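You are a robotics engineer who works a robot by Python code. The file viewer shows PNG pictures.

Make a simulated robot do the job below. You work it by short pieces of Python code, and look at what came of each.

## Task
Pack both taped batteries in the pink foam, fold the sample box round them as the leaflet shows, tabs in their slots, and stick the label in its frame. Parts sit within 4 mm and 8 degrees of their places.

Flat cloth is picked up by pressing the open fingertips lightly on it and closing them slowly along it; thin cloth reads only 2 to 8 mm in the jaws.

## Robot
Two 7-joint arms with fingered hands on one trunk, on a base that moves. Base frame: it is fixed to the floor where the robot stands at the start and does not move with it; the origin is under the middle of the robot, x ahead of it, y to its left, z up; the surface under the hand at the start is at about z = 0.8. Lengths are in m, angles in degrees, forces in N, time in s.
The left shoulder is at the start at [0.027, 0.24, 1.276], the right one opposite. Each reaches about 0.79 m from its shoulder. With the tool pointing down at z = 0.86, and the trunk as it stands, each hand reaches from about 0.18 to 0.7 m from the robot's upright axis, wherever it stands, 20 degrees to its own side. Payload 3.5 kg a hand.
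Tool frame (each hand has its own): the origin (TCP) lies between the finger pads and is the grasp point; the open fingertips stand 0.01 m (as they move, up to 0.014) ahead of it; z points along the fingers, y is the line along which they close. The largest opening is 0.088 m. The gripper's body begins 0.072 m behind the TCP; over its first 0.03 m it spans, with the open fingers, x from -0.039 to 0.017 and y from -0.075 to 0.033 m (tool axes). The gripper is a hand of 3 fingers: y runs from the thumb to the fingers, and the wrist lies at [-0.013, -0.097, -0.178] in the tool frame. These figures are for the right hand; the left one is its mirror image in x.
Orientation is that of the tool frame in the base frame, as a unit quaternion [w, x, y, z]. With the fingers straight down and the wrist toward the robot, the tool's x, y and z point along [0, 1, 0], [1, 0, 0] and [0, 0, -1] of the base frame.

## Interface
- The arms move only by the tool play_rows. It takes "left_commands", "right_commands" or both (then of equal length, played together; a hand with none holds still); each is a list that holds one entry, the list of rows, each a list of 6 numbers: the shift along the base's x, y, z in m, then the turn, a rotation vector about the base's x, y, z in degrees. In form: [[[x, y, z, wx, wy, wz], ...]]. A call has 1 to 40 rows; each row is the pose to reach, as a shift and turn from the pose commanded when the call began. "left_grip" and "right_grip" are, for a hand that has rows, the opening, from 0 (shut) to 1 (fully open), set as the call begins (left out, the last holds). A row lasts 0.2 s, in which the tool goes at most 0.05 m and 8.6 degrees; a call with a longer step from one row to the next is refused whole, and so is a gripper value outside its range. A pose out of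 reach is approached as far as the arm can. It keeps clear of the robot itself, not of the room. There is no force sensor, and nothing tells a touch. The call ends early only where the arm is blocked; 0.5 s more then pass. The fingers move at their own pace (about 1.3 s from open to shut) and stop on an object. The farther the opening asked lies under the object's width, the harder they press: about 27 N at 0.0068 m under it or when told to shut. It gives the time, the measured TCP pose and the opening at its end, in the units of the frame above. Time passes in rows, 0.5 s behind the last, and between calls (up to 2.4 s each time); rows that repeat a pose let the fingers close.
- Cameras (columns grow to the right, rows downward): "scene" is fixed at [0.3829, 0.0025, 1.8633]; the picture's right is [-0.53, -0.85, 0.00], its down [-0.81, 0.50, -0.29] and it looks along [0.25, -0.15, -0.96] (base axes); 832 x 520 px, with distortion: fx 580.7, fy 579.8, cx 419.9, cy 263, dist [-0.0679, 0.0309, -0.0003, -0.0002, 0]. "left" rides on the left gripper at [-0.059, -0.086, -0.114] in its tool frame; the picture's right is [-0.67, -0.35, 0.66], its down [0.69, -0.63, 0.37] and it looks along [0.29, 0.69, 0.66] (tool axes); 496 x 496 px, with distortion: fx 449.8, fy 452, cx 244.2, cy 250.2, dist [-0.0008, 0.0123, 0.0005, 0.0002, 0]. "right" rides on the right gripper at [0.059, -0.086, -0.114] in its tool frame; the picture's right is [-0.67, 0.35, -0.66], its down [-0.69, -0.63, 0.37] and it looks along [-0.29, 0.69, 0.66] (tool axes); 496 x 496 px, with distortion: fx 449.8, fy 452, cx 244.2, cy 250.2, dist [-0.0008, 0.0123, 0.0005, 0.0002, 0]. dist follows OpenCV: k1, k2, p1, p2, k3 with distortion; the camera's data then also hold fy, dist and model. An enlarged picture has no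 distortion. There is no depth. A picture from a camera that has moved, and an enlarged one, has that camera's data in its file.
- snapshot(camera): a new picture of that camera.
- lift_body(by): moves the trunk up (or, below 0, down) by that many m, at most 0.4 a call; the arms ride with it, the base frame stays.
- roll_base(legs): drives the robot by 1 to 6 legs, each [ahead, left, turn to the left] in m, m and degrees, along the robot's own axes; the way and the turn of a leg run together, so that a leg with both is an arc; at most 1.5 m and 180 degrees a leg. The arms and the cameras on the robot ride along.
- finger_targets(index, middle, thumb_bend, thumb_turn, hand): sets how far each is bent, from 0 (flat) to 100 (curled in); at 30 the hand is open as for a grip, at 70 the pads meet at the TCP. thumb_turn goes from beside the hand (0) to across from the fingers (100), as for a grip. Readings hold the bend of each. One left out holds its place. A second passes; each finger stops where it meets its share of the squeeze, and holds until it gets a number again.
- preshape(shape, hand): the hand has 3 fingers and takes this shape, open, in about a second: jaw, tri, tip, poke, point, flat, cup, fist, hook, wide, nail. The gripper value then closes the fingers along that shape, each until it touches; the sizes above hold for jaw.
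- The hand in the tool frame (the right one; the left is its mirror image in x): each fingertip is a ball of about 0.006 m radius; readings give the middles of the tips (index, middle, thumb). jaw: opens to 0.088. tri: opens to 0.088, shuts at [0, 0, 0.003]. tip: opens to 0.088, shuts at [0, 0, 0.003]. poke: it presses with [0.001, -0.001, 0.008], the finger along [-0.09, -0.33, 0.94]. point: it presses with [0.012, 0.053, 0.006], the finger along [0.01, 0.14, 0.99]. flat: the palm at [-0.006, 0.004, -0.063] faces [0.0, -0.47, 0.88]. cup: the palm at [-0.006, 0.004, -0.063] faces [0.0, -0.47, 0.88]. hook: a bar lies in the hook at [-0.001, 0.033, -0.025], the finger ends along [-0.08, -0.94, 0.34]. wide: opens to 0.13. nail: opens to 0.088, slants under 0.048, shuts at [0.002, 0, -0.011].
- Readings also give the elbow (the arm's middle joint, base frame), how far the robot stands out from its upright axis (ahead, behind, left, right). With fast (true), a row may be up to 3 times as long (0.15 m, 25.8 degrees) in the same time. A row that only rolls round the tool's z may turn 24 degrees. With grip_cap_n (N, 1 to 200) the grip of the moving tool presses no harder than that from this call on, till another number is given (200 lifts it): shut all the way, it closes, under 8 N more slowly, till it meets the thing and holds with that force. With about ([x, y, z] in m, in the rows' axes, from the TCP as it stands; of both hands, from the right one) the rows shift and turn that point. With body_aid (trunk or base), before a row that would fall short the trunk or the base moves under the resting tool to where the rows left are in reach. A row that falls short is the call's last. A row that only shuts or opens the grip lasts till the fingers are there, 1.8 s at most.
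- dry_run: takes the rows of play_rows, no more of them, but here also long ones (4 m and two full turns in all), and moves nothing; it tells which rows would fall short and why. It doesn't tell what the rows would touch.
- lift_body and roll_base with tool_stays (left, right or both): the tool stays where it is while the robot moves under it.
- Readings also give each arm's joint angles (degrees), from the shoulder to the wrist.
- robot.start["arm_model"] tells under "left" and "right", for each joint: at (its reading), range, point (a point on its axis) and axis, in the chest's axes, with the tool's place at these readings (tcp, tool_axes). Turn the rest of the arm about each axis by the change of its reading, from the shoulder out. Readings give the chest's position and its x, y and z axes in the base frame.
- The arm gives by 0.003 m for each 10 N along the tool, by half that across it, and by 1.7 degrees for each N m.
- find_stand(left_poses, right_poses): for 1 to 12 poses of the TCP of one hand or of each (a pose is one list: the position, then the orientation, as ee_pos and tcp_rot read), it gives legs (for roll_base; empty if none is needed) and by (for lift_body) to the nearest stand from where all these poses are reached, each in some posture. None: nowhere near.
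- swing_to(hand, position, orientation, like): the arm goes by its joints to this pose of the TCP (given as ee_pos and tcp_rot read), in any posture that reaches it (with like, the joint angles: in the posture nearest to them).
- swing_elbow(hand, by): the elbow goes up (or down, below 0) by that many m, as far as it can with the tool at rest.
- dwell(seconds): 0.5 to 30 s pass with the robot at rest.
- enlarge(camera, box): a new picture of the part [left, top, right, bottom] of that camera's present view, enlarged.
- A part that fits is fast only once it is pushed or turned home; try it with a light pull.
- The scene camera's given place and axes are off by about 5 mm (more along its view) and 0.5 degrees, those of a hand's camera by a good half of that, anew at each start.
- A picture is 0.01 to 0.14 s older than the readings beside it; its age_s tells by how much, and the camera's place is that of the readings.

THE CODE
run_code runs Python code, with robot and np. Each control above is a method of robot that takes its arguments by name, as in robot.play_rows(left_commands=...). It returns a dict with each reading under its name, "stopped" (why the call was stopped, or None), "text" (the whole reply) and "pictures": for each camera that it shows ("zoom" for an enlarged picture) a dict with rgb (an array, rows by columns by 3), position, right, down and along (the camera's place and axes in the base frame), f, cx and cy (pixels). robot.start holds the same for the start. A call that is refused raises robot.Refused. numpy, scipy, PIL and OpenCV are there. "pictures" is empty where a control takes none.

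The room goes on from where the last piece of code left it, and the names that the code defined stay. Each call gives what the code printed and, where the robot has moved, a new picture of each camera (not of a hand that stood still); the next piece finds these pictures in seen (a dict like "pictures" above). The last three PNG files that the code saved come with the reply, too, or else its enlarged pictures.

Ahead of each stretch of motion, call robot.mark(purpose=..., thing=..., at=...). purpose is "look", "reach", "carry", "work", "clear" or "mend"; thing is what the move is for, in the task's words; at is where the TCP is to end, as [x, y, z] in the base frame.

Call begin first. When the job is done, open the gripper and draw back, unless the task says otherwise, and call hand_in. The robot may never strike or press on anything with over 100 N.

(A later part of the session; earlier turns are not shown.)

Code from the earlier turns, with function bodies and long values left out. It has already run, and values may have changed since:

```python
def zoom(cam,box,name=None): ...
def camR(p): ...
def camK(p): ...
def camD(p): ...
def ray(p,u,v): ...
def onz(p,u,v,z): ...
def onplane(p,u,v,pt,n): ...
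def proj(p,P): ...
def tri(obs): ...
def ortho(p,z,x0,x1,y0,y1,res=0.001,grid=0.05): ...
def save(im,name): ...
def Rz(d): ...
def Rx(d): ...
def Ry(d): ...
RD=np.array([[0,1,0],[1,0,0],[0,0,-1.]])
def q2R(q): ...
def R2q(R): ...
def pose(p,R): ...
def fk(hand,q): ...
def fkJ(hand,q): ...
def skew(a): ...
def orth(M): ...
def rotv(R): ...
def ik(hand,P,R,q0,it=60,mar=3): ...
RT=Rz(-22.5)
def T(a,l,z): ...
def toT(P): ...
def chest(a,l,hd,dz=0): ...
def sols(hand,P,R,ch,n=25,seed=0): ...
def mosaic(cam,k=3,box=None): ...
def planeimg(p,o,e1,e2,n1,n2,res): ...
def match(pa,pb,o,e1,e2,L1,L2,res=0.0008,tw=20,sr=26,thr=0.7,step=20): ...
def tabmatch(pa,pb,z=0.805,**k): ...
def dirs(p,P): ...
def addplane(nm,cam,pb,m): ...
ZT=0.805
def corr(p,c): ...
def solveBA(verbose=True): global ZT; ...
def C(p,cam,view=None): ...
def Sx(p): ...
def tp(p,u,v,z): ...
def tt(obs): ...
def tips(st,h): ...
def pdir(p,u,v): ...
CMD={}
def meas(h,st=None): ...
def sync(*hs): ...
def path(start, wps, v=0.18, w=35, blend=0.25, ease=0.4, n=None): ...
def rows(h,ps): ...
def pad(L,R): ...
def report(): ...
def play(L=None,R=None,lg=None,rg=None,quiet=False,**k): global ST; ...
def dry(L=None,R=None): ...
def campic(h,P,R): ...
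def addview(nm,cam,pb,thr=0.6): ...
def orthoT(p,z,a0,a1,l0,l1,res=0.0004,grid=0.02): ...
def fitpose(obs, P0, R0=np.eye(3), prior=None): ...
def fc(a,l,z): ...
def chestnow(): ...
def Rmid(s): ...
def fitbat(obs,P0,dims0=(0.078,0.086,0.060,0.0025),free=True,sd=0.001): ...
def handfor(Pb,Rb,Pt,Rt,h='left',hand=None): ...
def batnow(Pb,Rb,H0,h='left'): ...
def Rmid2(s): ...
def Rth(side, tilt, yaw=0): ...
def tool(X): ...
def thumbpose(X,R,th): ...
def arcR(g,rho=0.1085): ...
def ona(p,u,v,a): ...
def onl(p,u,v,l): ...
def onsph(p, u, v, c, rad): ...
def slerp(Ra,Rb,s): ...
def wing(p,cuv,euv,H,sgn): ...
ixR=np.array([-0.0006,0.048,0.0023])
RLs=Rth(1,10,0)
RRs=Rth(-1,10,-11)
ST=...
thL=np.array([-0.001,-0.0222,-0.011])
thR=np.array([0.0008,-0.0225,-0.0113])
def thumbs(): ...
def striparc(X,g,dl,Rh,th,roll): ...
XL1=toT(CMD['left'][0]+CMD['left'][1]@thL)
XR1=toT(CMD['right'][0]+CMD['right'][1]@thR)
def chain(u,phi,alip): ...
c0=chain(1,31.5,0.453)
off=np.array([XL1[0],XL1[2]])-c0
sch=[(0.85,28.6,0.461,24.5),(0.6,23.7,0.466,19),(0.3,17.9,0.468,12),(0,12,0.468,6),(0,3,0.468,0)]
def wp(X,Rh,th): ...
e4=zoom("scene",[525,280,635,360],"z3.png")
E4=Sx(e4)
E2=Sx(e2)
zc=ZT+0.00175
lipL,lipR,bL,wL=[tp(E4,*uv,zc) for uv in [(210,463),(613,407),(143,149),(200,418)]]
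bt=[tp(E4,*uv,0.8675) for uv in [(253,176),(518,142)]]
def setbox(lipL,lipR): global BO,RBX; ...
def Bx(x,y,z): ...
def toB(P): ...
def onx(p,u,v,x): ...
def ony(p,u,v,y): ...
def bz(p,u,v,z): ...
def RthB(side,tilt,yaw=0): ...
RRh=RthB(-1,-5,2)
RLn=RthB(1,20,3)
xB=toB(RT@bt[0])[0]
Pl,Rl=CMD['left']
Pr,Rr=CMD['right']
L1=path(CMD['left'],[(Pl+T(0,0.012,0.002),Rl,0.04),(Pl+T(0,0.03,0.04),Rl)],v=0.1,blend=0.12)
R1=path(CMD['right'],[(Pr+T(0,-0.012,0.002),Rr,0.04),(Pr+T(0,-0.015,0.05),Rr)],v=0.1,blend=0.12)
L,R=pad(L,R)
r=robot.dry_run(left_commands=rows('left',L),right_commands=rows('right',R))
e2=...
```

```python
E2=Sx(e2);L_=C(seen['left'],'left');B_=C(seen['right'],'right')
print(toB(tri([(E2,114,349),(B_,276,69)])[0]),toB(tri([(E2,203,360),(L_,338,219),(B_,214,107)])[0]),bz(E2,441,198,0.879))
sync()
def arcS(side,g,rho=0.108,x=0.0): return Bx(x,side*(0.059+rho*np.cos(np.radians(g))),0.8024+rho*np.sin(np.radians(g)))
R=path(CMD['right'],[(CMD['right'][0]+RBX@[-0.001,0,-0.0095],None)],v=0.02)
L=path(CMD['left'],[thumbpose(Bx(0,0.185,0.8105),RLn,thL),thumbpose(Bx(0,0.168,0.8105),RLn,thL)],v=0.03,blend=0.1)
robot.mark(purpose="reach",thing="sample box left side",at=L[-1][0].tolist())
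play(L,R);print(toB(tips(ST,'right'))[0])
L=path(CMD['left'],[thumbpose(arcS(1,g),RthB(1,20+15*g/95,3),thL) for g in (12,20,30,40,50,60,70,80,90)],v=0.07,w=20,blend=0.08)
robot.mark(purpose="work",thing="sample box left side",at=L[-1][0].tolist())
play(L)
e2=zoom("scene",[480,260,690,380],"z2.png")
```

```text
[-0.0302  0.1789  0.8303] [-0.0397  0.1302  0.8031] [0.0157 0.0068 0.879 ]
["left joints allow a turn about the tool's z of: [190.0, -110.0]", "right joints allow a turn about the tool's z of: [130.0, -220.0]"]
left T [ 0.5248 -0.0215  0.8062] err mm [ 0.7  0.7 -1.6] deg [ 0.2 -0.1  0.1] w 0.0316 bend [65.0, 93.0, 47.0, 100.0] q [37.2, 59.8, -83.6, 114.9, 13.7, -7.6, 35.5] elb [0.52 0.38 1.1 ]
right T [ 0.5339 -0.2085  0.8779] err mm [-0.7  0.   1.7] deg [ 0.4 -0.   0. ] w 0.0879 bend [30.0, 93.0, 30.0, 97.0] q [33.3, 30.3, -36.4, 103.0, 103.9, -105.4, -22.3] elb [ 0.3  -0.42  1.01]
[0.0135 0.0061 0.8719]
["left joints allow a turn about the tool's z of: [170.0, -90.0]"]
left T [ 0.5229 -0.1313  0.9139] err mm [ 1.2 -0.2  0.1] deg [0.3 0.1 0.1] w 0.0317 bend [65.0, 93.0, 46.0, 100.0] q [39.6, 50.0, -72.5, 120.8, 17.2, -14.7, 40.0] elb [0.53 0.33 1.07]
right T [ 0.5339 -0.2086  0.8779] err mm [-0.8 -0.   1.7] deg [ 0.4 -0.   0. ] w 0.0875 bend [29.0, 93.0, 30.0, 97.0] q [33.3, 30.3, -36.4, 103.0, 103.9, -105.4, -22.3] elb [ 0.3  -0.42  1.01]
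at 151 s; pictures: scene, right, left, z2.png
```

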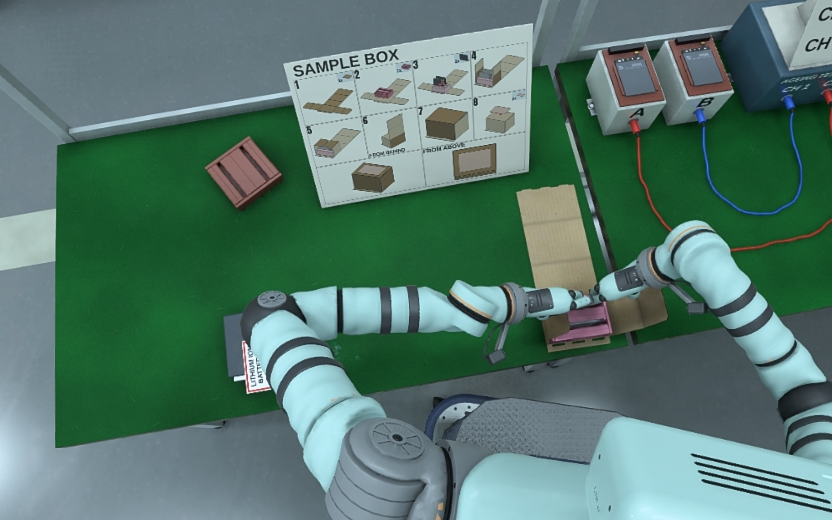

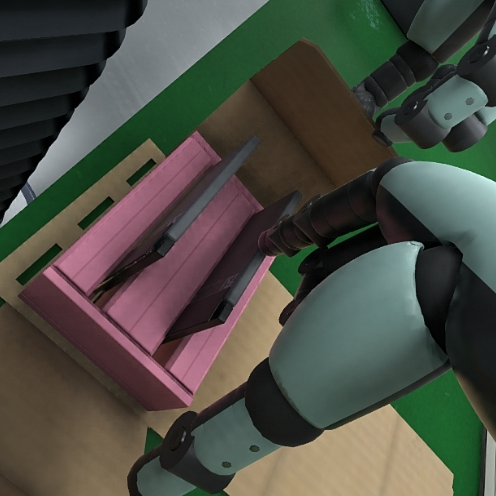

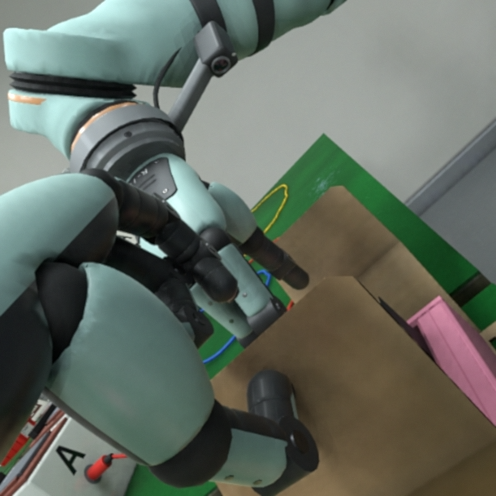

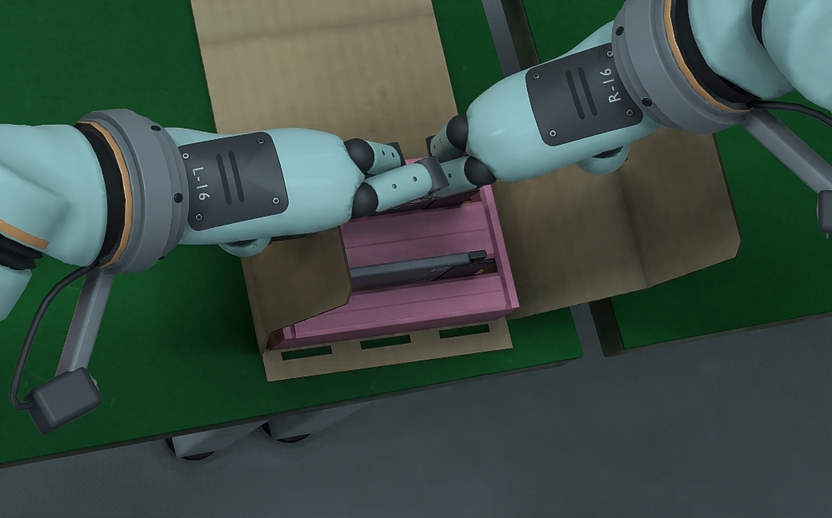

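```python
L=path(CMD['left'],[thumbpose(arcS(1,g,0.107,x),RthB(1,20+15*g/95,3),thL) for g,x in ((80,0),(65,0),(50,0.004),(42,0.018))],v=0.07,w=20,blend=0.08)
Pm,Rm_=meas('right');RRf=RthB(-1,15,0);tipF=np.array([0.0,0.089,-0.016])
Pf=Bx(-0.02,-0.17,0.905)-RRf@tipF
R0_=[CMD['right']]*4
R=R0_+path(CMD['right'],[(Pm+[0,0,0.045],Rm_,0.1),(Pm+RBX@[-0.02,-0.13,0.06],slerp(Rm_,RRf,0.7)),(Pf+[0,0,0.01],RRf)],v=0.16,blend=0.15)
L,R=pad(L,R)
r=robot.dry_run(left_commands=rows('left',L),right_commands=rows('right',R));print(r['text'])
robot.mark(purpose="reach",thing="sample box right side",at=Pf.tolist())
if 'every row' in r['text']:
    play(L,R)
    ST=robot.preshape(shape='flat',hand='right');print(ST['right_fingertips'],toB(tips(ST,'right')),ST['right_bend'])
    e2=zoom("scene",[480,240,780,390],"z2.png");e1=zoom("left",[60,0,360,300],"z1.png")
```

```text
every row is in reach
left fingertips at the last pose, as now bent (base frame): [[0.475, -0.269, 0.893], [0.495, -0.239, 0.907], [0.489, -0.231, 0.873]]
right fingertips at the last pose, as now bent (base frame): [[0.316, -0.53, 0.888], [0.299, -0.59, 0.915], [0.277, -0.618, 0.863]]
["left joints allow a turn about the tool's z of: [180.0, -110.0]", "right joints allow a turn about the tool's z of: [190.0, -170.0]"]
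left T [ 0.5433 -0.051   0.8743] err mm [1.8 1.2 0.2] deg [-0.  -0.1  0.3] w 0.0316 bend [65.0, 93.0, 46.0, 100.0] q [41.3, 62.2, -79.3, 120.4, 17.6, -6.3, 36.7] elb [0.53 0.37 1.12]
right T [ 0.4926 -0.4167  0.8757] err mm [-0.9  0.2 -0.8] deg [ 0.  -0.   0.1] w 0.0814 bend [32.0, 93.0, 30.0, 97.0] q [23.3, 47.2, -15.2, 79.2, 141.4, -117.9, -54.6] elb [ 0.22 -0.49  1.04]
[[0.0097, 0.0788, -0.0178], [-0.0095, 0.0877, -0.0137], [0.0398, 0.0422, -0.037]] [[-0.0308 -0.1801  0.9133]
 [-0.0116 -0.1704  0.9117]
 [-0.0609 -0.2205  0.9224]] [1.0, 1.0, 34.0, 19.0]
at 156 s; pictures: scene, right, left, z2.png, z1.png
```

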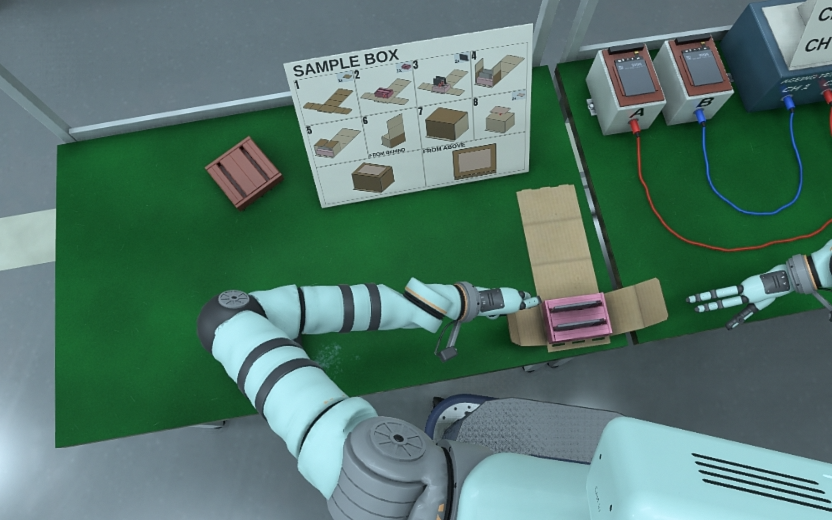

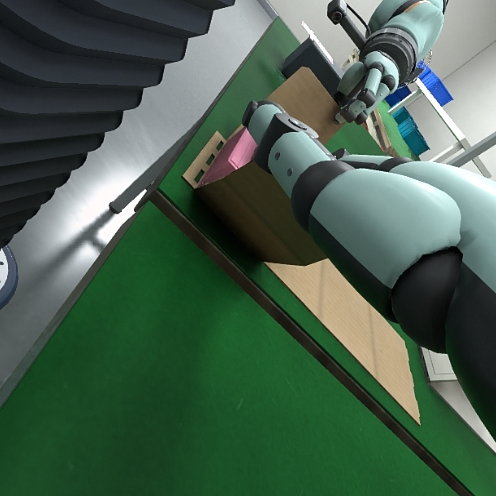

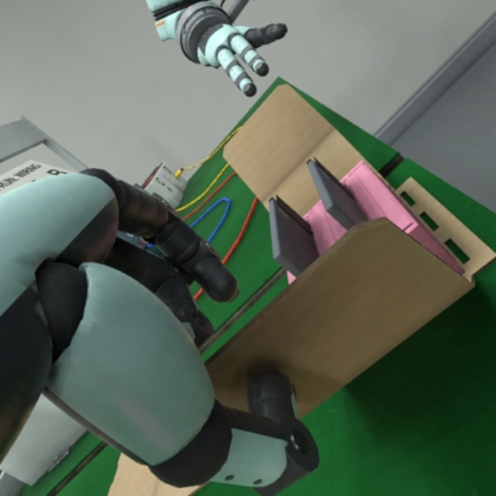

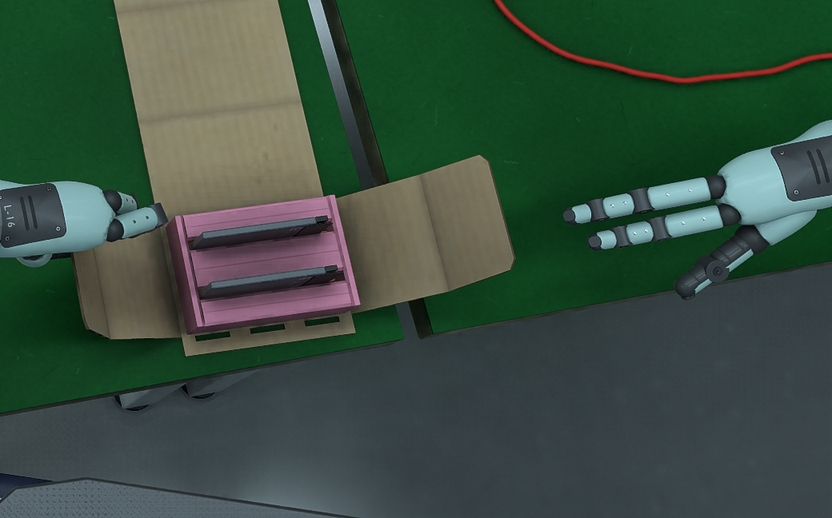

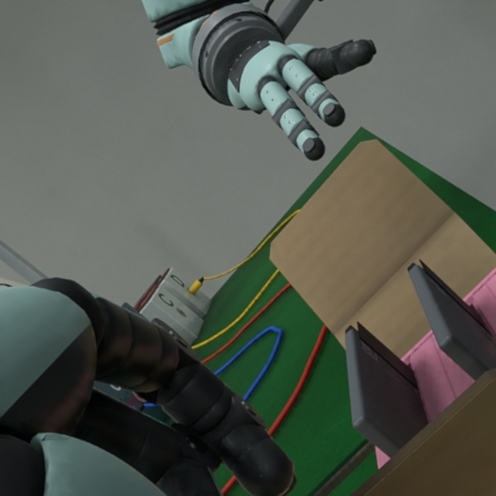

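```python
sync();mdR=np.array([-0.0095,0.0877,-0.0137]);ixF=np.array([0.0097,0.0788,-0.0178])
def wingpt(side,th,be,s,x,r=0.007):
    t=np.radians(th);f=np.radians(th+be)
    c=np.array([0.059,0.8024])+0.0697*np.array([np.cos(t),np.sin(t)])+s*np.array([np.cos(f),np.sin(f)])+r*np.array([np.sin(f),-np.cos(f)])
    return Bx(x,side*c[0],c[1])
R0_=path(CMD['right'],[thumbpose(wingpt(-1,44,19,0.04,-0.010,0.02),RRf,mdR),thumbpose(wingpt(-1,45,19,0.04,-0.010,0.008),RRf,mdR)],v=0.08,blend=0.1)
R=R0_+path(R0_[-1],[thumbpose(wingpt(-1,t,b,0.04,-0.010),RRf,mdR) for t,b in ((52,20),(62,24),(72,28),(82,32),(93,38))],v=0.06,blend=0.1,n=11)
L=[CMD['left']]*len(R0_)+path(CMD['left'],[thumbpose(wingpt(1,t,b,0.0385,0.021),RthB(1,ti,3),thL) for t,b,ti in ((45,29,28),(57,31,30),(69,34,32),(81,37,34),(93,42,35))],v=0.06,blend=0.1,n=11)
r=robot.dry_run(left_commands=rows('left',L),right_commands=rows('right',R));print(r['text'])
robot.mark(purpose="work",thing="sample box side walls",at=R[-1][0].tolist())
if 'every row' in r['text']:
    play(L,R);print(toB(tips(ST,'right')),toB(tips(ST,'left')))
    e2=zoom("scene",[500,260,680,380],"z2.png")
```

```text
every row is in reach
left fingertips at the last pose, as now bent (base frame): [[0.435, -0.364, 0.93], [0.456, -0.332, 0.939], [0.448, -0.329, 0.904]]
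right fingertips at the last pose, as now bent (base frame): [[0.373, -0.381, 0.91], [0.393, -0.38, 0.908], [0.329, -0.405, 0.919]]
["left joints allow a turn about the tool's z of: [180.0, -90.0]", "right joints allow a turn about the tool's z of: [150.0, -190.0]"]
left T [ 0.5416 -0.1573  0.9086] err mm [-0.6  0.1  0.7] deg [-0.   0.4 -0.2] w 0.0316 bend [65.0, 93.0, 46.0, 100.0] q [43.3, 45.7, -73.4, 114.0, 19.0, -11.6, 38.8] elb [0.55 0.3  1.07]
right T [ 0.4976 -0.282   0.8726] err mm [ 0.8 -1.3  1.7] deg [ 0.2 -0.   0.1] w 0.0001 bend [1.0, 1.0, 32.0, 0.0] q [19.6, 37.1, -20.2, 98.1, 124.6, -105.0, -43.6] elb [ 0.22 -0.45  1.  ]
[[-0.0285 -0.0455  0.9104]
 [-0.0102 -0.0358  0.9078]
 [-0.0528 -0.0817  0.9219]] [[ 0.0228 -0.0028  0.93  ]
 [ 0.0285  0.0345  0.9389]
 [ 0.0203  0.0344  0.9042]]
at 160 s; pictures: scene, right, left, z2.png
```

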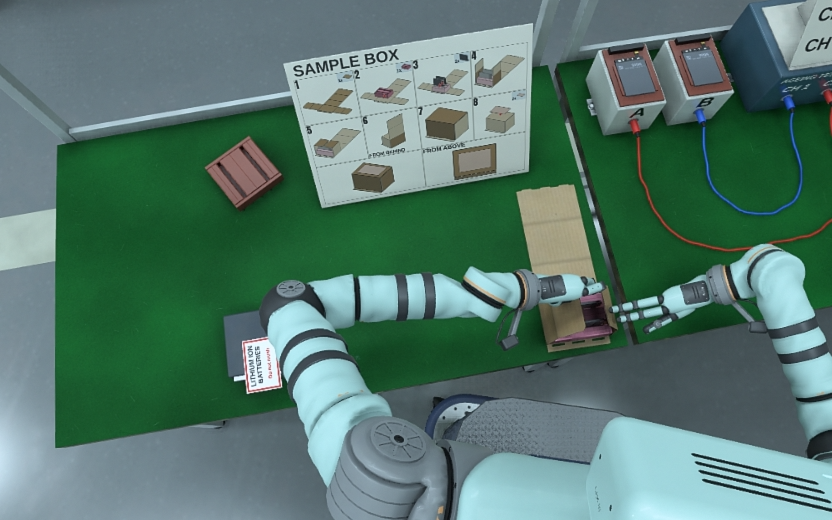

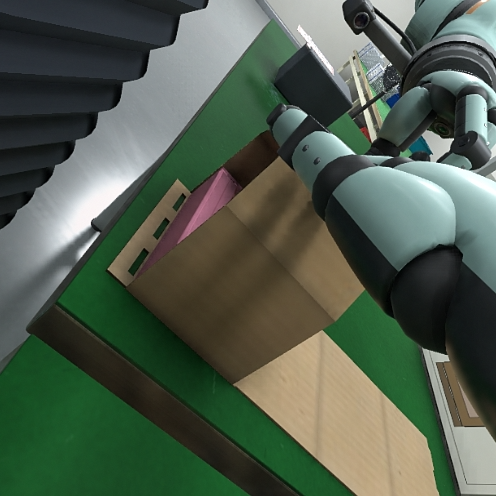

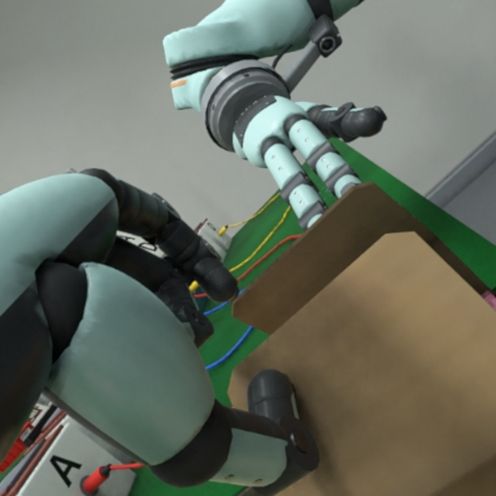

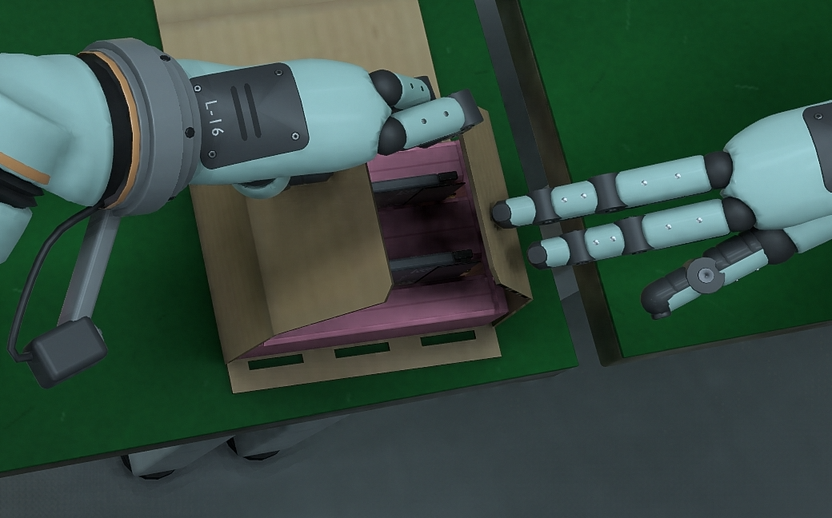

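```python
R=path(CMD['right'],[thumbpose(wingpt(-1,92.5,b,s,-0.010),RthB(-1,ti,0),mdR) for b,s,ti in ((50,0.041,15),(62,0.042,16),(74,0.043,18),(87,0.044,20))],v=0.04,blend=0.1,n=8)
L=path(CMD['left'],[thumbpose(wingpt(1,92.5,b,0.039,0.022,0.0075),RthB(1,ti,3),thL) for b,ti in ((52,31),(63,26),(75,20),(89,14))],v=0.04,blend=0.1,n=10)
L,R=pad(L,R)
r=robot.dry_run(left_commands=rows('left',L),right_commands=rows('right',R));print(r['text'])
robot.mark(purpose="work",thing="sample box top flaps",at=R[-1][0].tolist())
if 'every row' in r['text']:
    play(L,R);print(toB(tips(ST,'right')),toB(tips(ST,'left')))
    e2=zoom("scene",[510,270,660,370],"z2.png");e3=zoom("right",[60,100,360,400],"z3.png")
```

```text
every row is in reach
left fingertips at the last pose, as now bent (base frame): [[0.427, -0.385, 0.89], [0.446, -0.359, 0.911], [0.443, -0.344, 0.879]]
right fingertips at the last pose, as now bent (base frame): [[0.382, -0.361, 0.882], [0.403, -0.36, 0.88], [0.345, -0.385, 0.89]]
["left joints allow a turn about the tool's z of: [130.0, -100.0]", "right joints allow a turn about the tool's z of: [130.0, -180.0]"]
left T [ 0.5422 -0.1748  0.8723] err mm [-0.7 -1.4 -0.9] deg [-0.  0.  0.] w 0.0316 bend [65.0, 93.0, 46.0, 100.0] q [63.5, 38.9, -89.0, 109.6, 36.2, -30.6, 48.8] elb [0.6  0.23 1.12]
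right T [ 0.4983 -0.2542  0.8376] err mm [0.9 0.8 1.1] deg [-0.   0.2  0.1] w 0.0001 bend [0.0, 0.0, 32.0, 0.0] q [17.1, 30.4, -19.9, 92.2, 122.4, -104.2, -50.0] elb [ 0.22 -0.42  0.98]
[[-0.0285 -0.0204  0.8837]
 [-0.0097 -0.0112  0.8842]
 [-0.0526 -0.058   0.8898]] [[ 0.024  -0.0273  0.8882]
 [ 0.0297  0.0044  0.9097]
 [ 0.0216  0.0149  0.8777]]
at 163 s; pictures: scene, right, left, z2.png, z3.png
```

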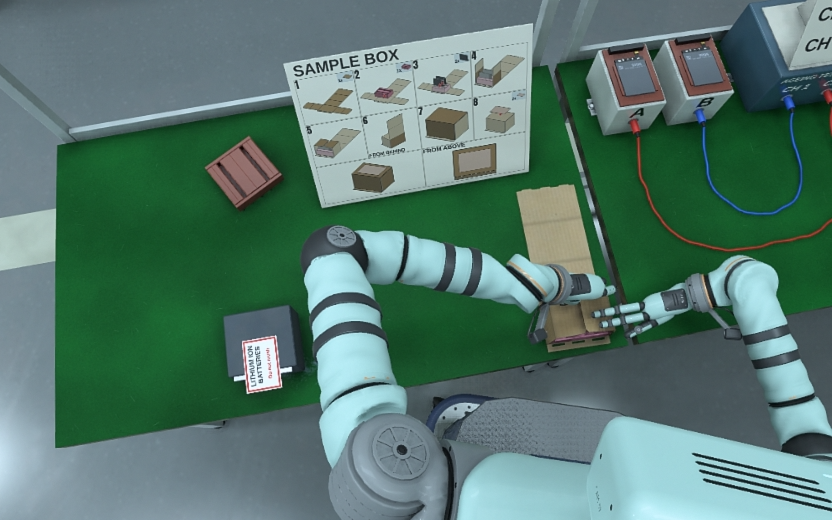

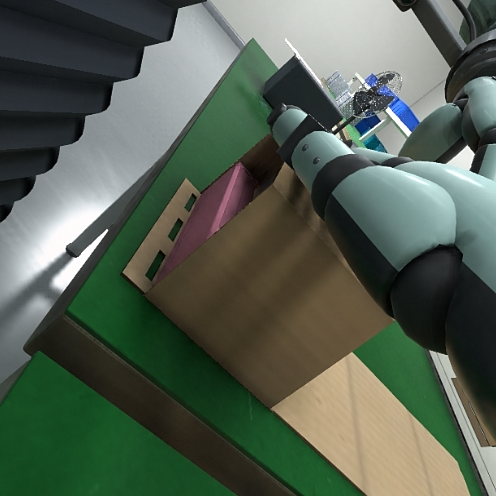

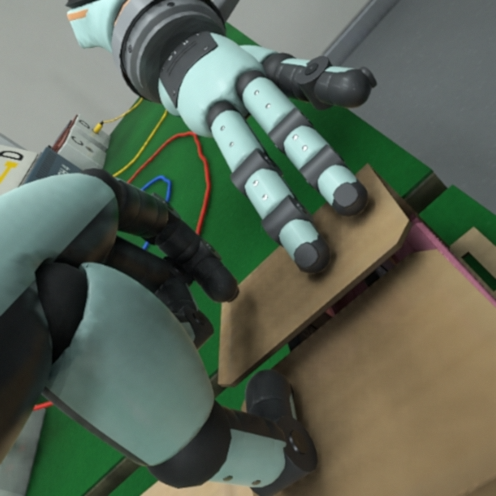

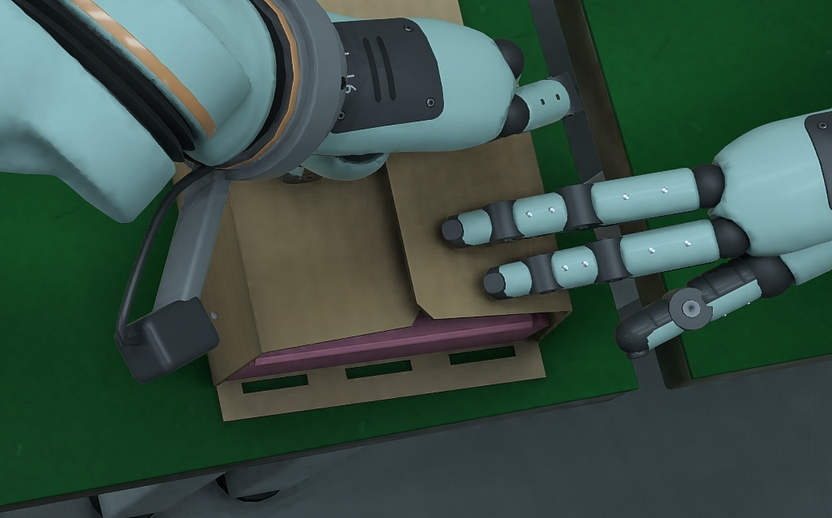

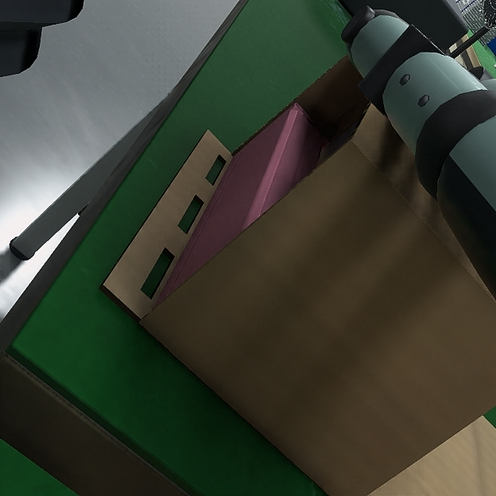

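```python
E2=Sx(e2);L_=C(seen['left'],'left');B_=C(e3,'right')
print('lip',bz(E2,224,421,zc),bz(E2,545,377,zc))
def tb(obs):
    X,e=tri(obs);return toB(X),round(1000*max(e),1)
print('R crease',tb([(E2,571,312),(B_,352,141),(L_,369,165)]))
print('L crease',onx(E2,261,352,-0.040),bz(E2,261,352,0.873))
print('R flap corner',tb([(E2,432,319),(L_,411,219)]),tb([(E2,418,305),(L_,402,243)]))
print('L flap corner',tb([(E2,411,326),(L_,440,251)]))
```

```text
lip [-0.0527  0.0587  0.8032] [-0.0529 -0.0584  0.8032]
R crease (array([-0.0398, -0.0491,  0.8713]), 1.1)
L crease [-0.04    0.0589  0.8763] [-0.0396  0.0581  0.873 ]
R flap corner (array([-0.0385,  0.0022,  0.8837]), 0.6) (array([-0.033 ,  0.0052,  0.8822]), 0.5)
L flap corner (array([-0.0382,  0.0062,  0.8725]), 0.5)
at 163 s; pictures: none, as the robot has not moved
```

```python
XR=toB(CMD['right'][0]+CMD['right'][1]@mdR);XL=toB(CMD['left'][0]+CMD['left'][1]@thL);print(XR,XL)
RRf=RthB(-1,20,0)
R=path(CMD['right'],[thumbpose(Bx(XR[0],XR[1]-0.006,XR[2]-0.002),RRf,mdR),thumbpose(Bx(XR[0],XR[1]-0.0075,XR[2]-0.007),RRf,mdR)],v=0.015,blend=0.1)
L=[CMD['left']]*2+path(CMD['left'],[thumbpose(Bx(XL[0],XL[1]-0.001,XL[2]),RthB(1,1.5,3),thL)],w=14)
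L,R=pad(L,R)
r=robot.dry_run(left_commands=rows('left',L),right_commands=rows('right',R));print(r['text'])
robot.mark(purpose="work",thing="sample box top flaps",at=R[-1][0].tolist())
if 'every row' in r['text']:
    play(L,R);print(toB(tips(ST,'right')),toB(tips(ST,'left')))
    e2=zoom("scene",[510,270,660,370],"z2.png");e3=zoom("right",[60,100,360,400],"z3.png")
```

```text
[-0.01   -0.012   0.8794] [0.022  0.0168 0.8785]
every row is in reach
left fingertips at the last pose, as now bent (base frame): [[0.426, -0.387, 0.88], [0.443, -0.366, 0.908], [0.442, -0.346, 0.879]]
right fingertips at the last pose, as now bent (base frame): [[0.379, -0.367, 0.877], [0.4, -0.366, 0.877], [0.342, -0.392, 0.883]]
["left joints allow a turn about the tool's z of: [10.0, -110.0]", "right joints allow a turn about the tool's z of: [130.0, -180.0]"]
left T [ 0.5423 -0.1733  0.8704] err mm [-0.5 -0.5  2.3] deg [ 0.1 -0.  -0. ] w 0.0322 bend [65.0, 93.0, 45.0, 100.0] q [77.2, 33.8, -98.0, 106.8, 52.7, -37.7, 51.6] elb [0.62 0.18 1.17]
right T [ 0.498  -0.2634  0.8311] err mm [ 0.8 -1.   1.6] deg [-0.   0.1  0. ] w 0.0805 bend [0.0, 0.0, 32.0, 0.0] q [17.3, 30.8, -19.5, 90.4, 123.1, -104.8, -51.4] elb [ 0.22 -0.42  0.98]
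[[-0.0286 -0.0294  0.878 ]
 [-0.011  -0.0198  0.8776]
 [-0.0528 -0.0673  0.8833]] [[ 0.0242 -0.0287  0.8818]
 [ 0.0302 -0.0025  0.9097]
 [ 0.0215  0.0157  0.8825]]
at 165 s; pictures: scene, right, left, z2.png, z3.png
```

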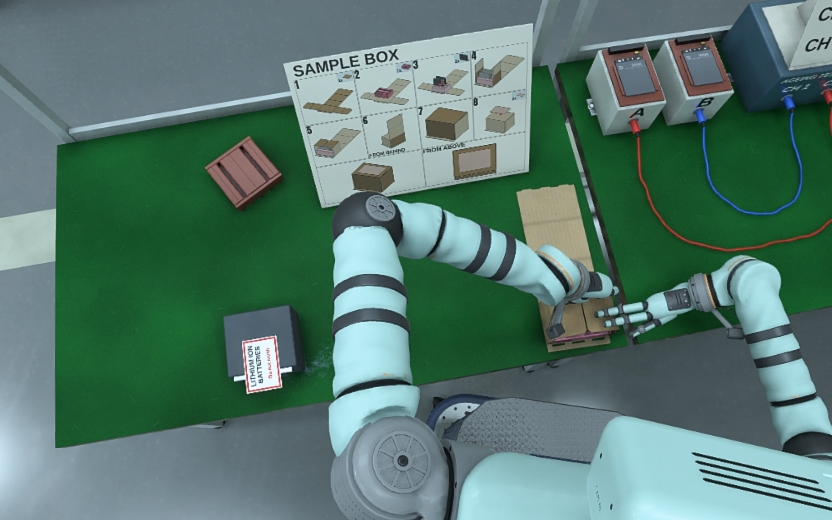

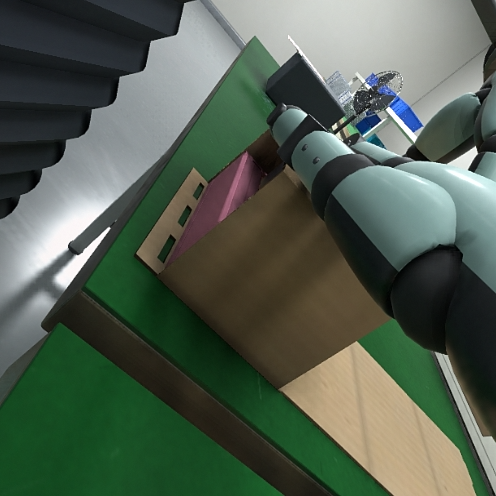

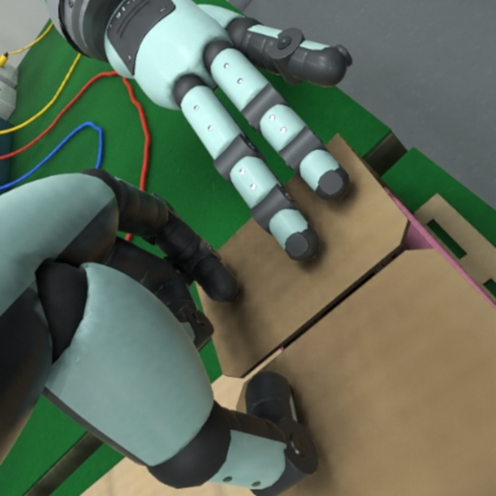

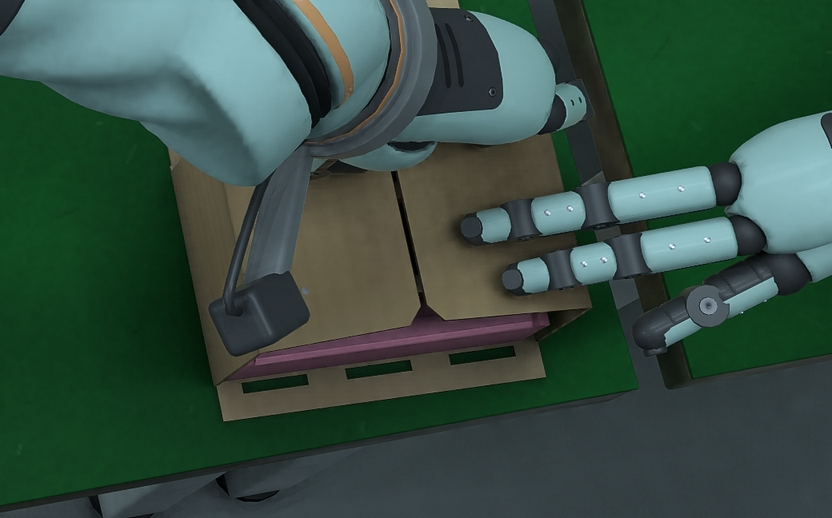

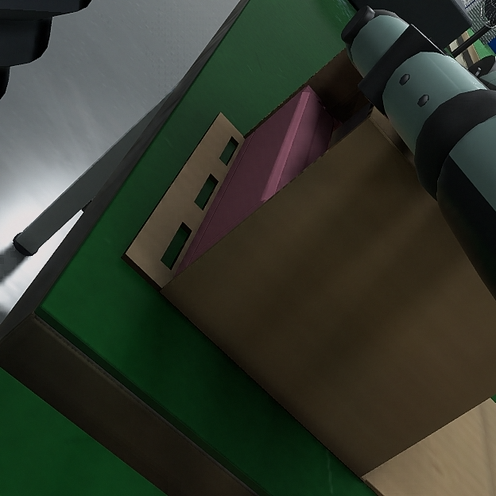

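```python
E2=Sx(e2);print('creases',bz(E2,257,352,0.874),bz(E2,590,308,0.874),'seam',bz(E2,420,307,0.875),bz(E2,427,304,0.875))
XR=toB(CMD['right'][0]+CMD['right'][1]@mdR)
R=path(CMD['right'],[thumbpose(Bx(-0.011,XR[1],0.8855),RRf,mdR),thumbpose(Bx(-0.011,0.019,0.8855),RRf,mdR),thumbpose(Bx(-0.011,0.019,0.8725),RRf,mdR)+(0.02,)],v=0.04,blend=0.1)
r=robot.dry_run(right_commands=rows('right',R));print(r['text'])
robot.mark(purpose="work",thing="sample box top flaps",at=R[-1][0].tolist())
if 'every row' in r['text']:
    play(None,R);print(toB(tips(ST,'right')),toB(tips(ST,'left')))
    e2=zoom("scene",[510,270,660,370],"z2.png");e1=zoom("left",[196,100,496,400],"z1.png")
```

```text
creases [-0.0395  0.0597  0.874 ] [-0.0402 -0.0545  0.874 ] seam [-0.0322  0.0025  0.875 ] [-0.0315 -0.0001  0.875 ]
every row is in reach
right fingertips at the last pose, as now bent (base frame): [[0.393, -0.331, 0.878], [0.415, -0.329, 0.877], [0.356, -0.356, 0.883]]
["right joints allow a turn about the tool's z of: [120.0, -190.0]"]
left T [ 0.5423 -0.1734  0.8706] err mm [-0.4 -0.6  2.5] deg [ 0.1  0.1 -0. ] w 0.0313 bend [65.0, 93.0, 45.0, 100.0] q [77.1, 33.8, -98.0, 106.9, 52.6, -37.6, 51.6] elb [0.62 0.18 1.17]
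right T [ 0.4981 -0.2244  0.8326] err mm [ 1.1 -0.5  3. ] deg [-0.   0.1 -0.1] w 0.0805 bend [0.0, 0.0, 32.0, 0.0] q [16.7, 27.8, -22.3, 93.8, 118.0, -101.1, -49.2] elb [ 0.22 -0.41  0.97]
[[-0.0292  0.0096  0.8795]
 [-0.0106  0.0184  0.879 ]
 [-0.0534 -0.0282  0.8848]] [[ 0.0231 -0.0282  0.8813]
 [ 0.0304 -0.0025  0.9099]
 [ 0.0216  0.0157  0.8827]]
at 168 s; pictures: scene, right, z2.png, z1.png
```

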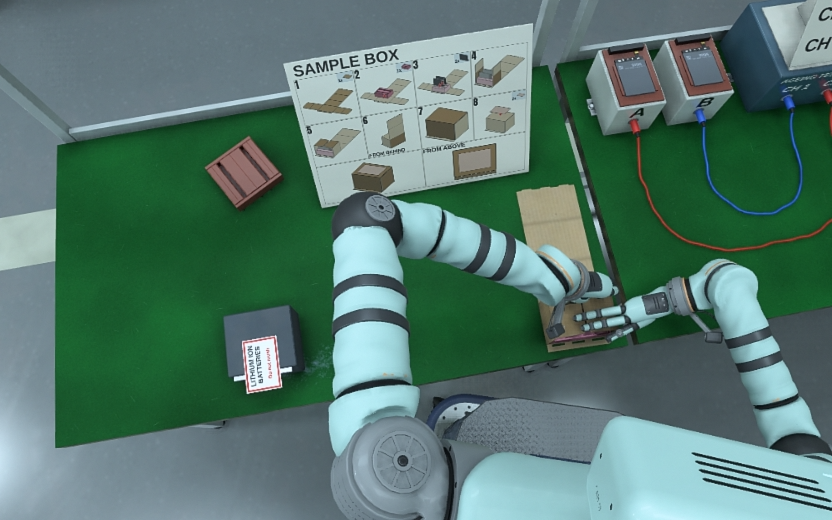

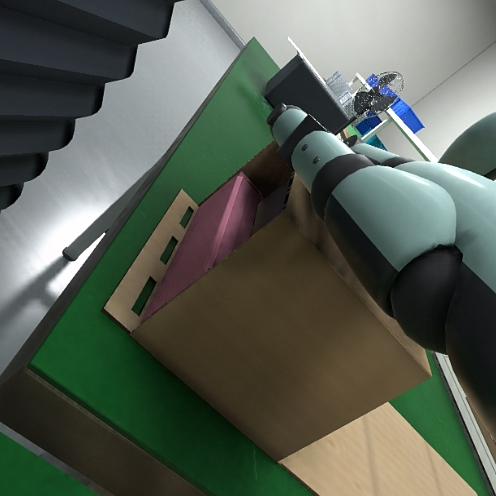

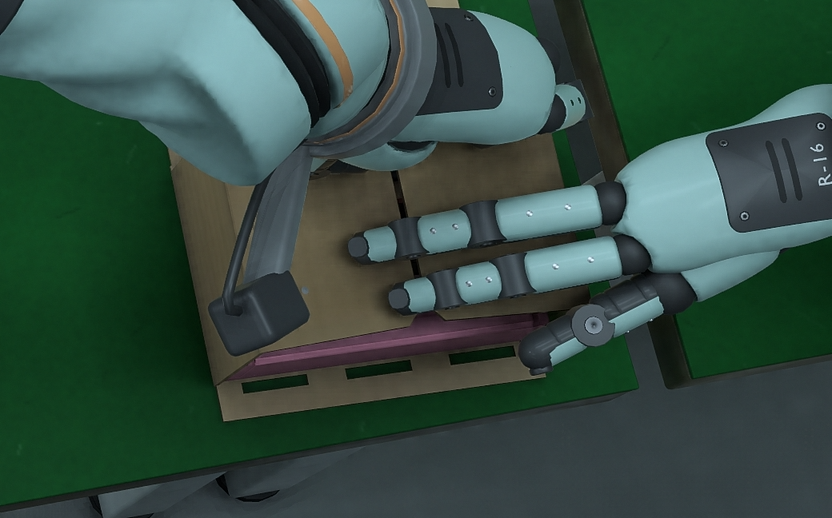

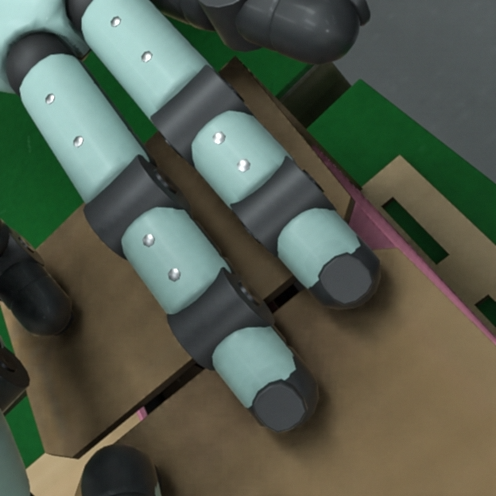

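```python
e5=zoom("left",[110,175,260,325],"z1.png");e7=zoom("scene",[480,150,620,280],"z2.png")
print(ST['left_fingertips'])
```

```text
[[-0.0017, 0.0211, -0.0102], [0.0068, -0.0034, -0.0394], [-0.001, -0.0227, -0.0127]]
at 168 s; pictures: z1.png, z2.png
```

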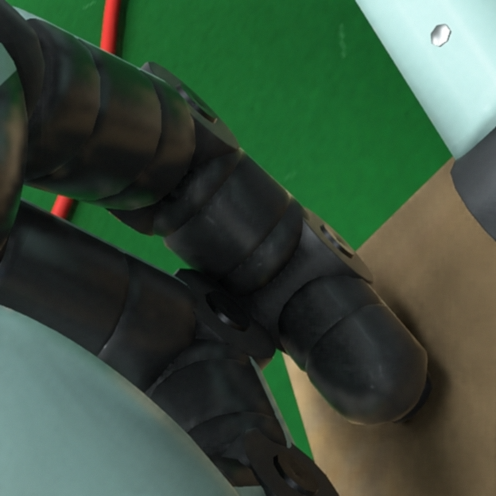

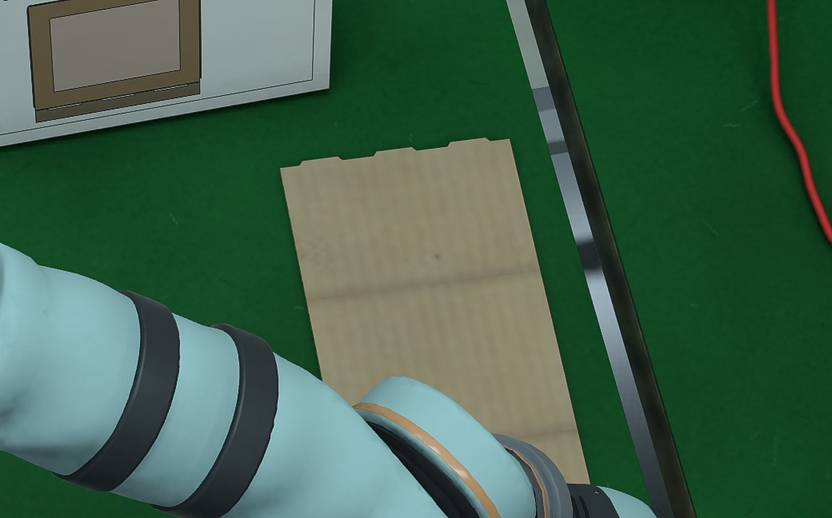

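```python
Pl,Rl=meas('left');L_=C(e5,'left');E7=Sx(e7)
def tl(u,v,x): return (onplane(L_,u,v,Pl+Rl[:,0]*x,Rl[:,0])-Pl)@Rl
for x0 in (-0.001,-0.002): print('tip',tl(366,366,x0),'DIP',tl(336,243,x0-0.0075),'PIP',tl(197,104,x0-0.008))
for uv in [(280,168),(510,139),(303,160),(337,156),(377,151),(412,147),(450,141),(485,137),(307,301),(540,270),(577,429)]: print(uv,bz(E7,*uv,zc))
ixL=np.array([-0.001,0.0213,-0.0103]);ch=chestnow()
for y in (0.038,0.0):
  for tilt in (-10,-18):
    for yaw in (0,-12):
        R=RBX@Rz(yaw)@Ry(-tilt)@RD;P=Bx(0.283,y,0.807)-R@ixL
        s=sols('left',P,R,ch,8);print(y,tilt,yaw,[np.round(x[1]).tolist() for x in s[:2]],np.round(toT(P+R@[0.013,-0.097,-0.178]),3))
```

```text
tip [-0.001   0.0264 -0.0078] DIP [-0.0085  0.0352 -0.0157] PIP [-0.009   0.0495 -0.0316]
tip [-0.002   0.0246 -0.0096] DIP [-0.0095  0.033  -0.0176] PIP [-0.01    0.047  -0.0331]
(280, 168) [0.2698 0.0587 0.8032]
(510, 139) [ 0.2695 -0.0591  0.8032]
(303, 160) [0.2726 0.0465 0.8032]
(337, 156) [0.2723 0.0291 0.8032]
(377, 151) [0.2723 0.0086 0.8032]
(412, 147) [ 0.272  -0.0093  0.8032]
(450, 141) [ 0.2726 -0.0289  0.8032]
(485, 137) [ 0.2723 -0.0469  0.8032]
(307, 301) [0.1977 0.0586 0.8032]
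(540, 270) [ 0.198  -0.0588  0.8032]
(577, 429) [ 0.1145 -0.0586  0.8032]
0.038 -10 0 [[49.0, 1.0, -24.0, 49.0, 25.0, -83.0, 75.0], [47.0, -7.0, -6.0, 49.0, 9.0, -82.0, 65.0]] [ 0.715 -0.118  0.993]
0.038 -10 -12 [[47.0, 3.0, -23.0, 52.0, 28.0, -79.0, 59.0], [87.0, 15.0, -126.0, 53.0, -107.0, 38.0, -110.0]] [ 0.721 -0.1    0.993]
0.038 -18 0 [[55.0, -1.0, -19.0, 39.0, 31.0, -85.0, 70.0], [85.0, 10.0, -125.0, 40.0, -88.0, 49.0, -124.0]] [ 0.742 -0.118  1.003]
0.038 -18 -12 [[83.0, 14.0, -116.0, 42.0, -96.0, 48.0, -136.0], [54.0, 1.0, -18.0, 42.0, 34.0, -83.0, 55.0]] [ 0.747 -0.106  1.003]
0.0 -10 0 [[58.0, -4.0, -26.0, 34.0, 24.0, -75.0, 76.0], [85.0, 2.0, -129.0, 34.0, 110.0, -47.0, 91.0]] [ 0.715 -0.156  0.993]
0.0 -10 -12 [[55.0, -1.0, -26.0, 40.0, 27.0, -73.0, 61.0], [85.0, 7.0, -126.0, 40.0, -97.0, 40.0, -120.0]] [ 0.72  -0.138  0.993]
0.0 -18 0 [] [ 0.741 -0.156  1.003]
0.0 -18 -12 [[79.0, 1.0, -115.0, 20.0, -88.0, 53.0, -150.0], [66.0, -4.0, -21.0, 19.0, 33.0, -70.0, 53.0]] [ 0.746 -0.144  1.003]
at 168 s; pictures: none, as the robot has not moved
```

```python
Pl,Rl=meas('left')
RLi=RBX@Rz(-11)@Ry(14)@RD
tgt=thumbpose(Bx(0.283,0.002,0.816),RLi,ixL)
L=path(CMD['left'],[(Pl+[0,0,0.012],Rl,0.03),(Pl+RBX@[0.03,0.01,0.035],slerp(Rl,RLi,0.1)),(tgt[0]+RBX@[-0.05,0.01,0.07],slerp(Rl,RLi,0.85)),(tgt[0]+RBX@[-0.003,0,0.025],RLi),tgt+(0.05,)],v=0.13,blend=0.15)
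r=robot.dry_run(left_commands=rows('left',L));print(len(L),r['text'])
robot.mark(purpose="reach",thing="sample box back",at=tgt[0].tolist())
if 'every row' in r['text']:
    play(L);print(toB(tips(ST,'left')),toB(tips(ST,'right')))
    e2=zoom("scene",[510,270,660,370],"z2.png");e1=zoom("left",[130,190,330,390],"z1.png")
```

```text
20 every row is in reach
left fingertips at the last pose, as now bent (base frame): [[0.675, -0.463, 0.816], [0.666, -0.447, 0.85], [0.64, -0.439, 0.829]]
["left joints allow a turn about the tool's z of: [40.0, -20.0]"]
left T [ 0.7781 -0.1653  0.8126] err mm [-1.2 -1.7  1.4] deg [-0.2  0.2 -0.3] w 0.0327 bend [65.0, 93.0, 47.0, 100.0] q [75.6, 11.3, -91.7, 39.6, 84.7, -59.0, 76.8] elb [0.58 0.08 1.13]
right T [ 0.498  -0.2241  0.8325] err mm [ 0.9 -0.2  2.9] deg [-0.   0.1 -0.1] w 0.0805 bend [0.0, 0.0, 32.0, 0.0] q [16.6, 27.7, -22.4, 93.7, 117.9, -101.0, -49.3] elb [ 0.22 -0.41  0.97]
[[0.2821 0.0007 0.8173]
 [0.2669 0.0113 0.8516]
 [0.2416 0.0082 0.8302]] [[-0.0293  0.0099  0.8794]
 [-0.0104  0.0184  0.8775]
 [-0.0535 -0.0279  0.8847]]
at 173 s; pictures: scene, left, z2.png, z1.png
```

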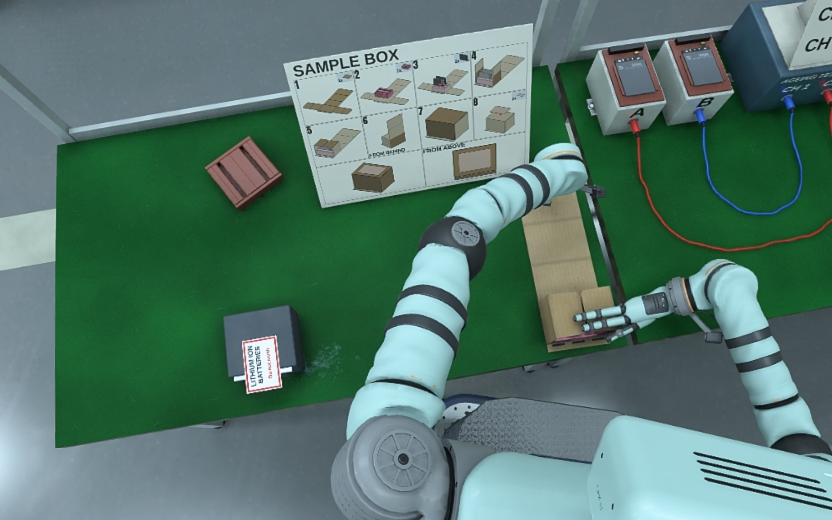

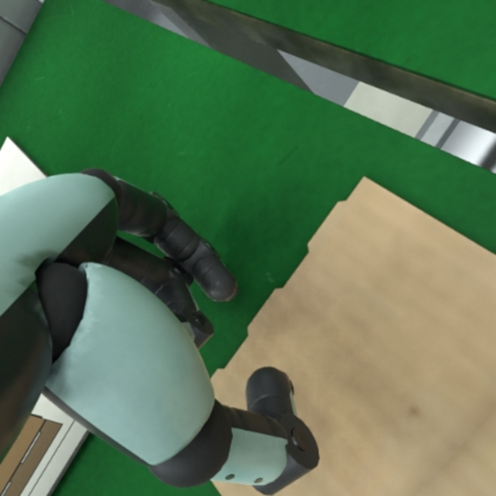

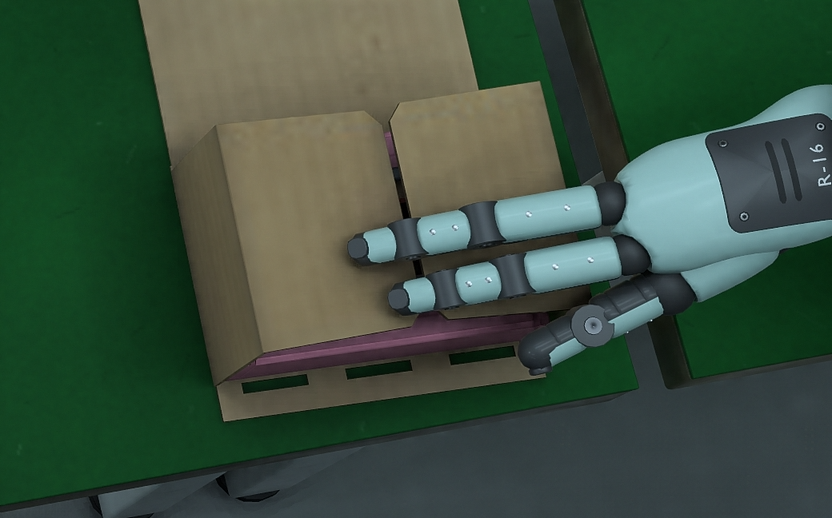

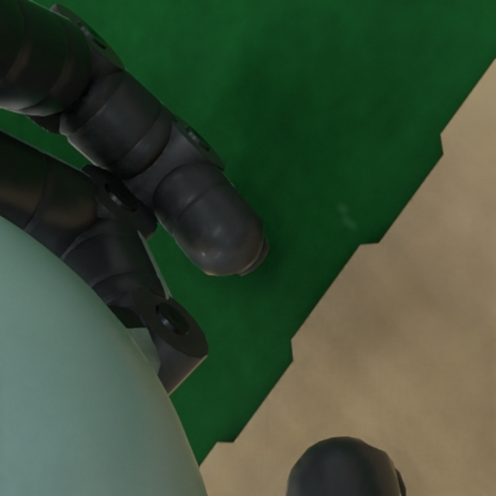

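```python
L_=C(e1,'left');t1,t2=bz(L_,361,244,zc),bz(L_,291,341,zc);print(t1,t2)
o,d=ray(L_,220,236);X=tips(ST,'left')[0];Xb=o+d*((X-o)@d);Pl,Rl=meas('left');print('ball',toB(Xb),(Xb-Pl)@Rl)
ixL=np.array([-0.001,0.0218,-0.0103]);xe=(t1[0]+t2[0])/2
sync('left')
L=path(CMD['left'],[thumbpose(Bx(xe+0.0105,0.001,0.8062),RLi,ixL)+(0.02,),thumbpose(Bx(xe+0.001,0.001,0.806),RLi,ixL)+(0.012,)],blend=0.08)
robot.mark(purpose="work",thing="sample box back",at=L[-1][0].tolist())
play(L);print(toB(meas('left')[0]+meas('left')[1]@ixL),toB(tips(ST,'left'))[0])
e1=zoom("left",[150,210,310,370],"z1.png");e2=zoom("scene",[510,270,660,370],"z2.png")
```

```text
[ 0.2732 -0.0102  0.8032] [0.2731 0.0081 0.8032]
ball [ 0.2842 -0.0006  0.8183] [-0.0014  0.0235 -0.0118]
["left joints allow a turn about the tool's z of: [40.0, -20.0]"]
left T [ 0.7716 -0.1625  0.8015] err mm [1.6 1.9 0.2] deg [ 0.1 -0.2  0.4] w 0.0324 bend [64.0, 93.0, 47.0, 100.0] q [74.7, 11.0, -92.6, 40.4, 82.6, -58.5, 79.4] elb [0.58 0.07 1.13]
right T [ 0.4981 -0.224   0.8324] err mm [ 1.1 -0.1  2.8] deg [-0.   0.1  0. ] w 0.0805 bend [0.0, 0.0, 32.0, 0.0] q [16.6, 27.6, -22.4, 93.7, 117.8, -101.0, -49.3] elb [ 0.22 -0.41  0.97]
[0.2758 0.0031 0.8063] [0.2775 0.003  0.8054]
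at 176 s; pictures: scene, left, z1.png, z2.png
```

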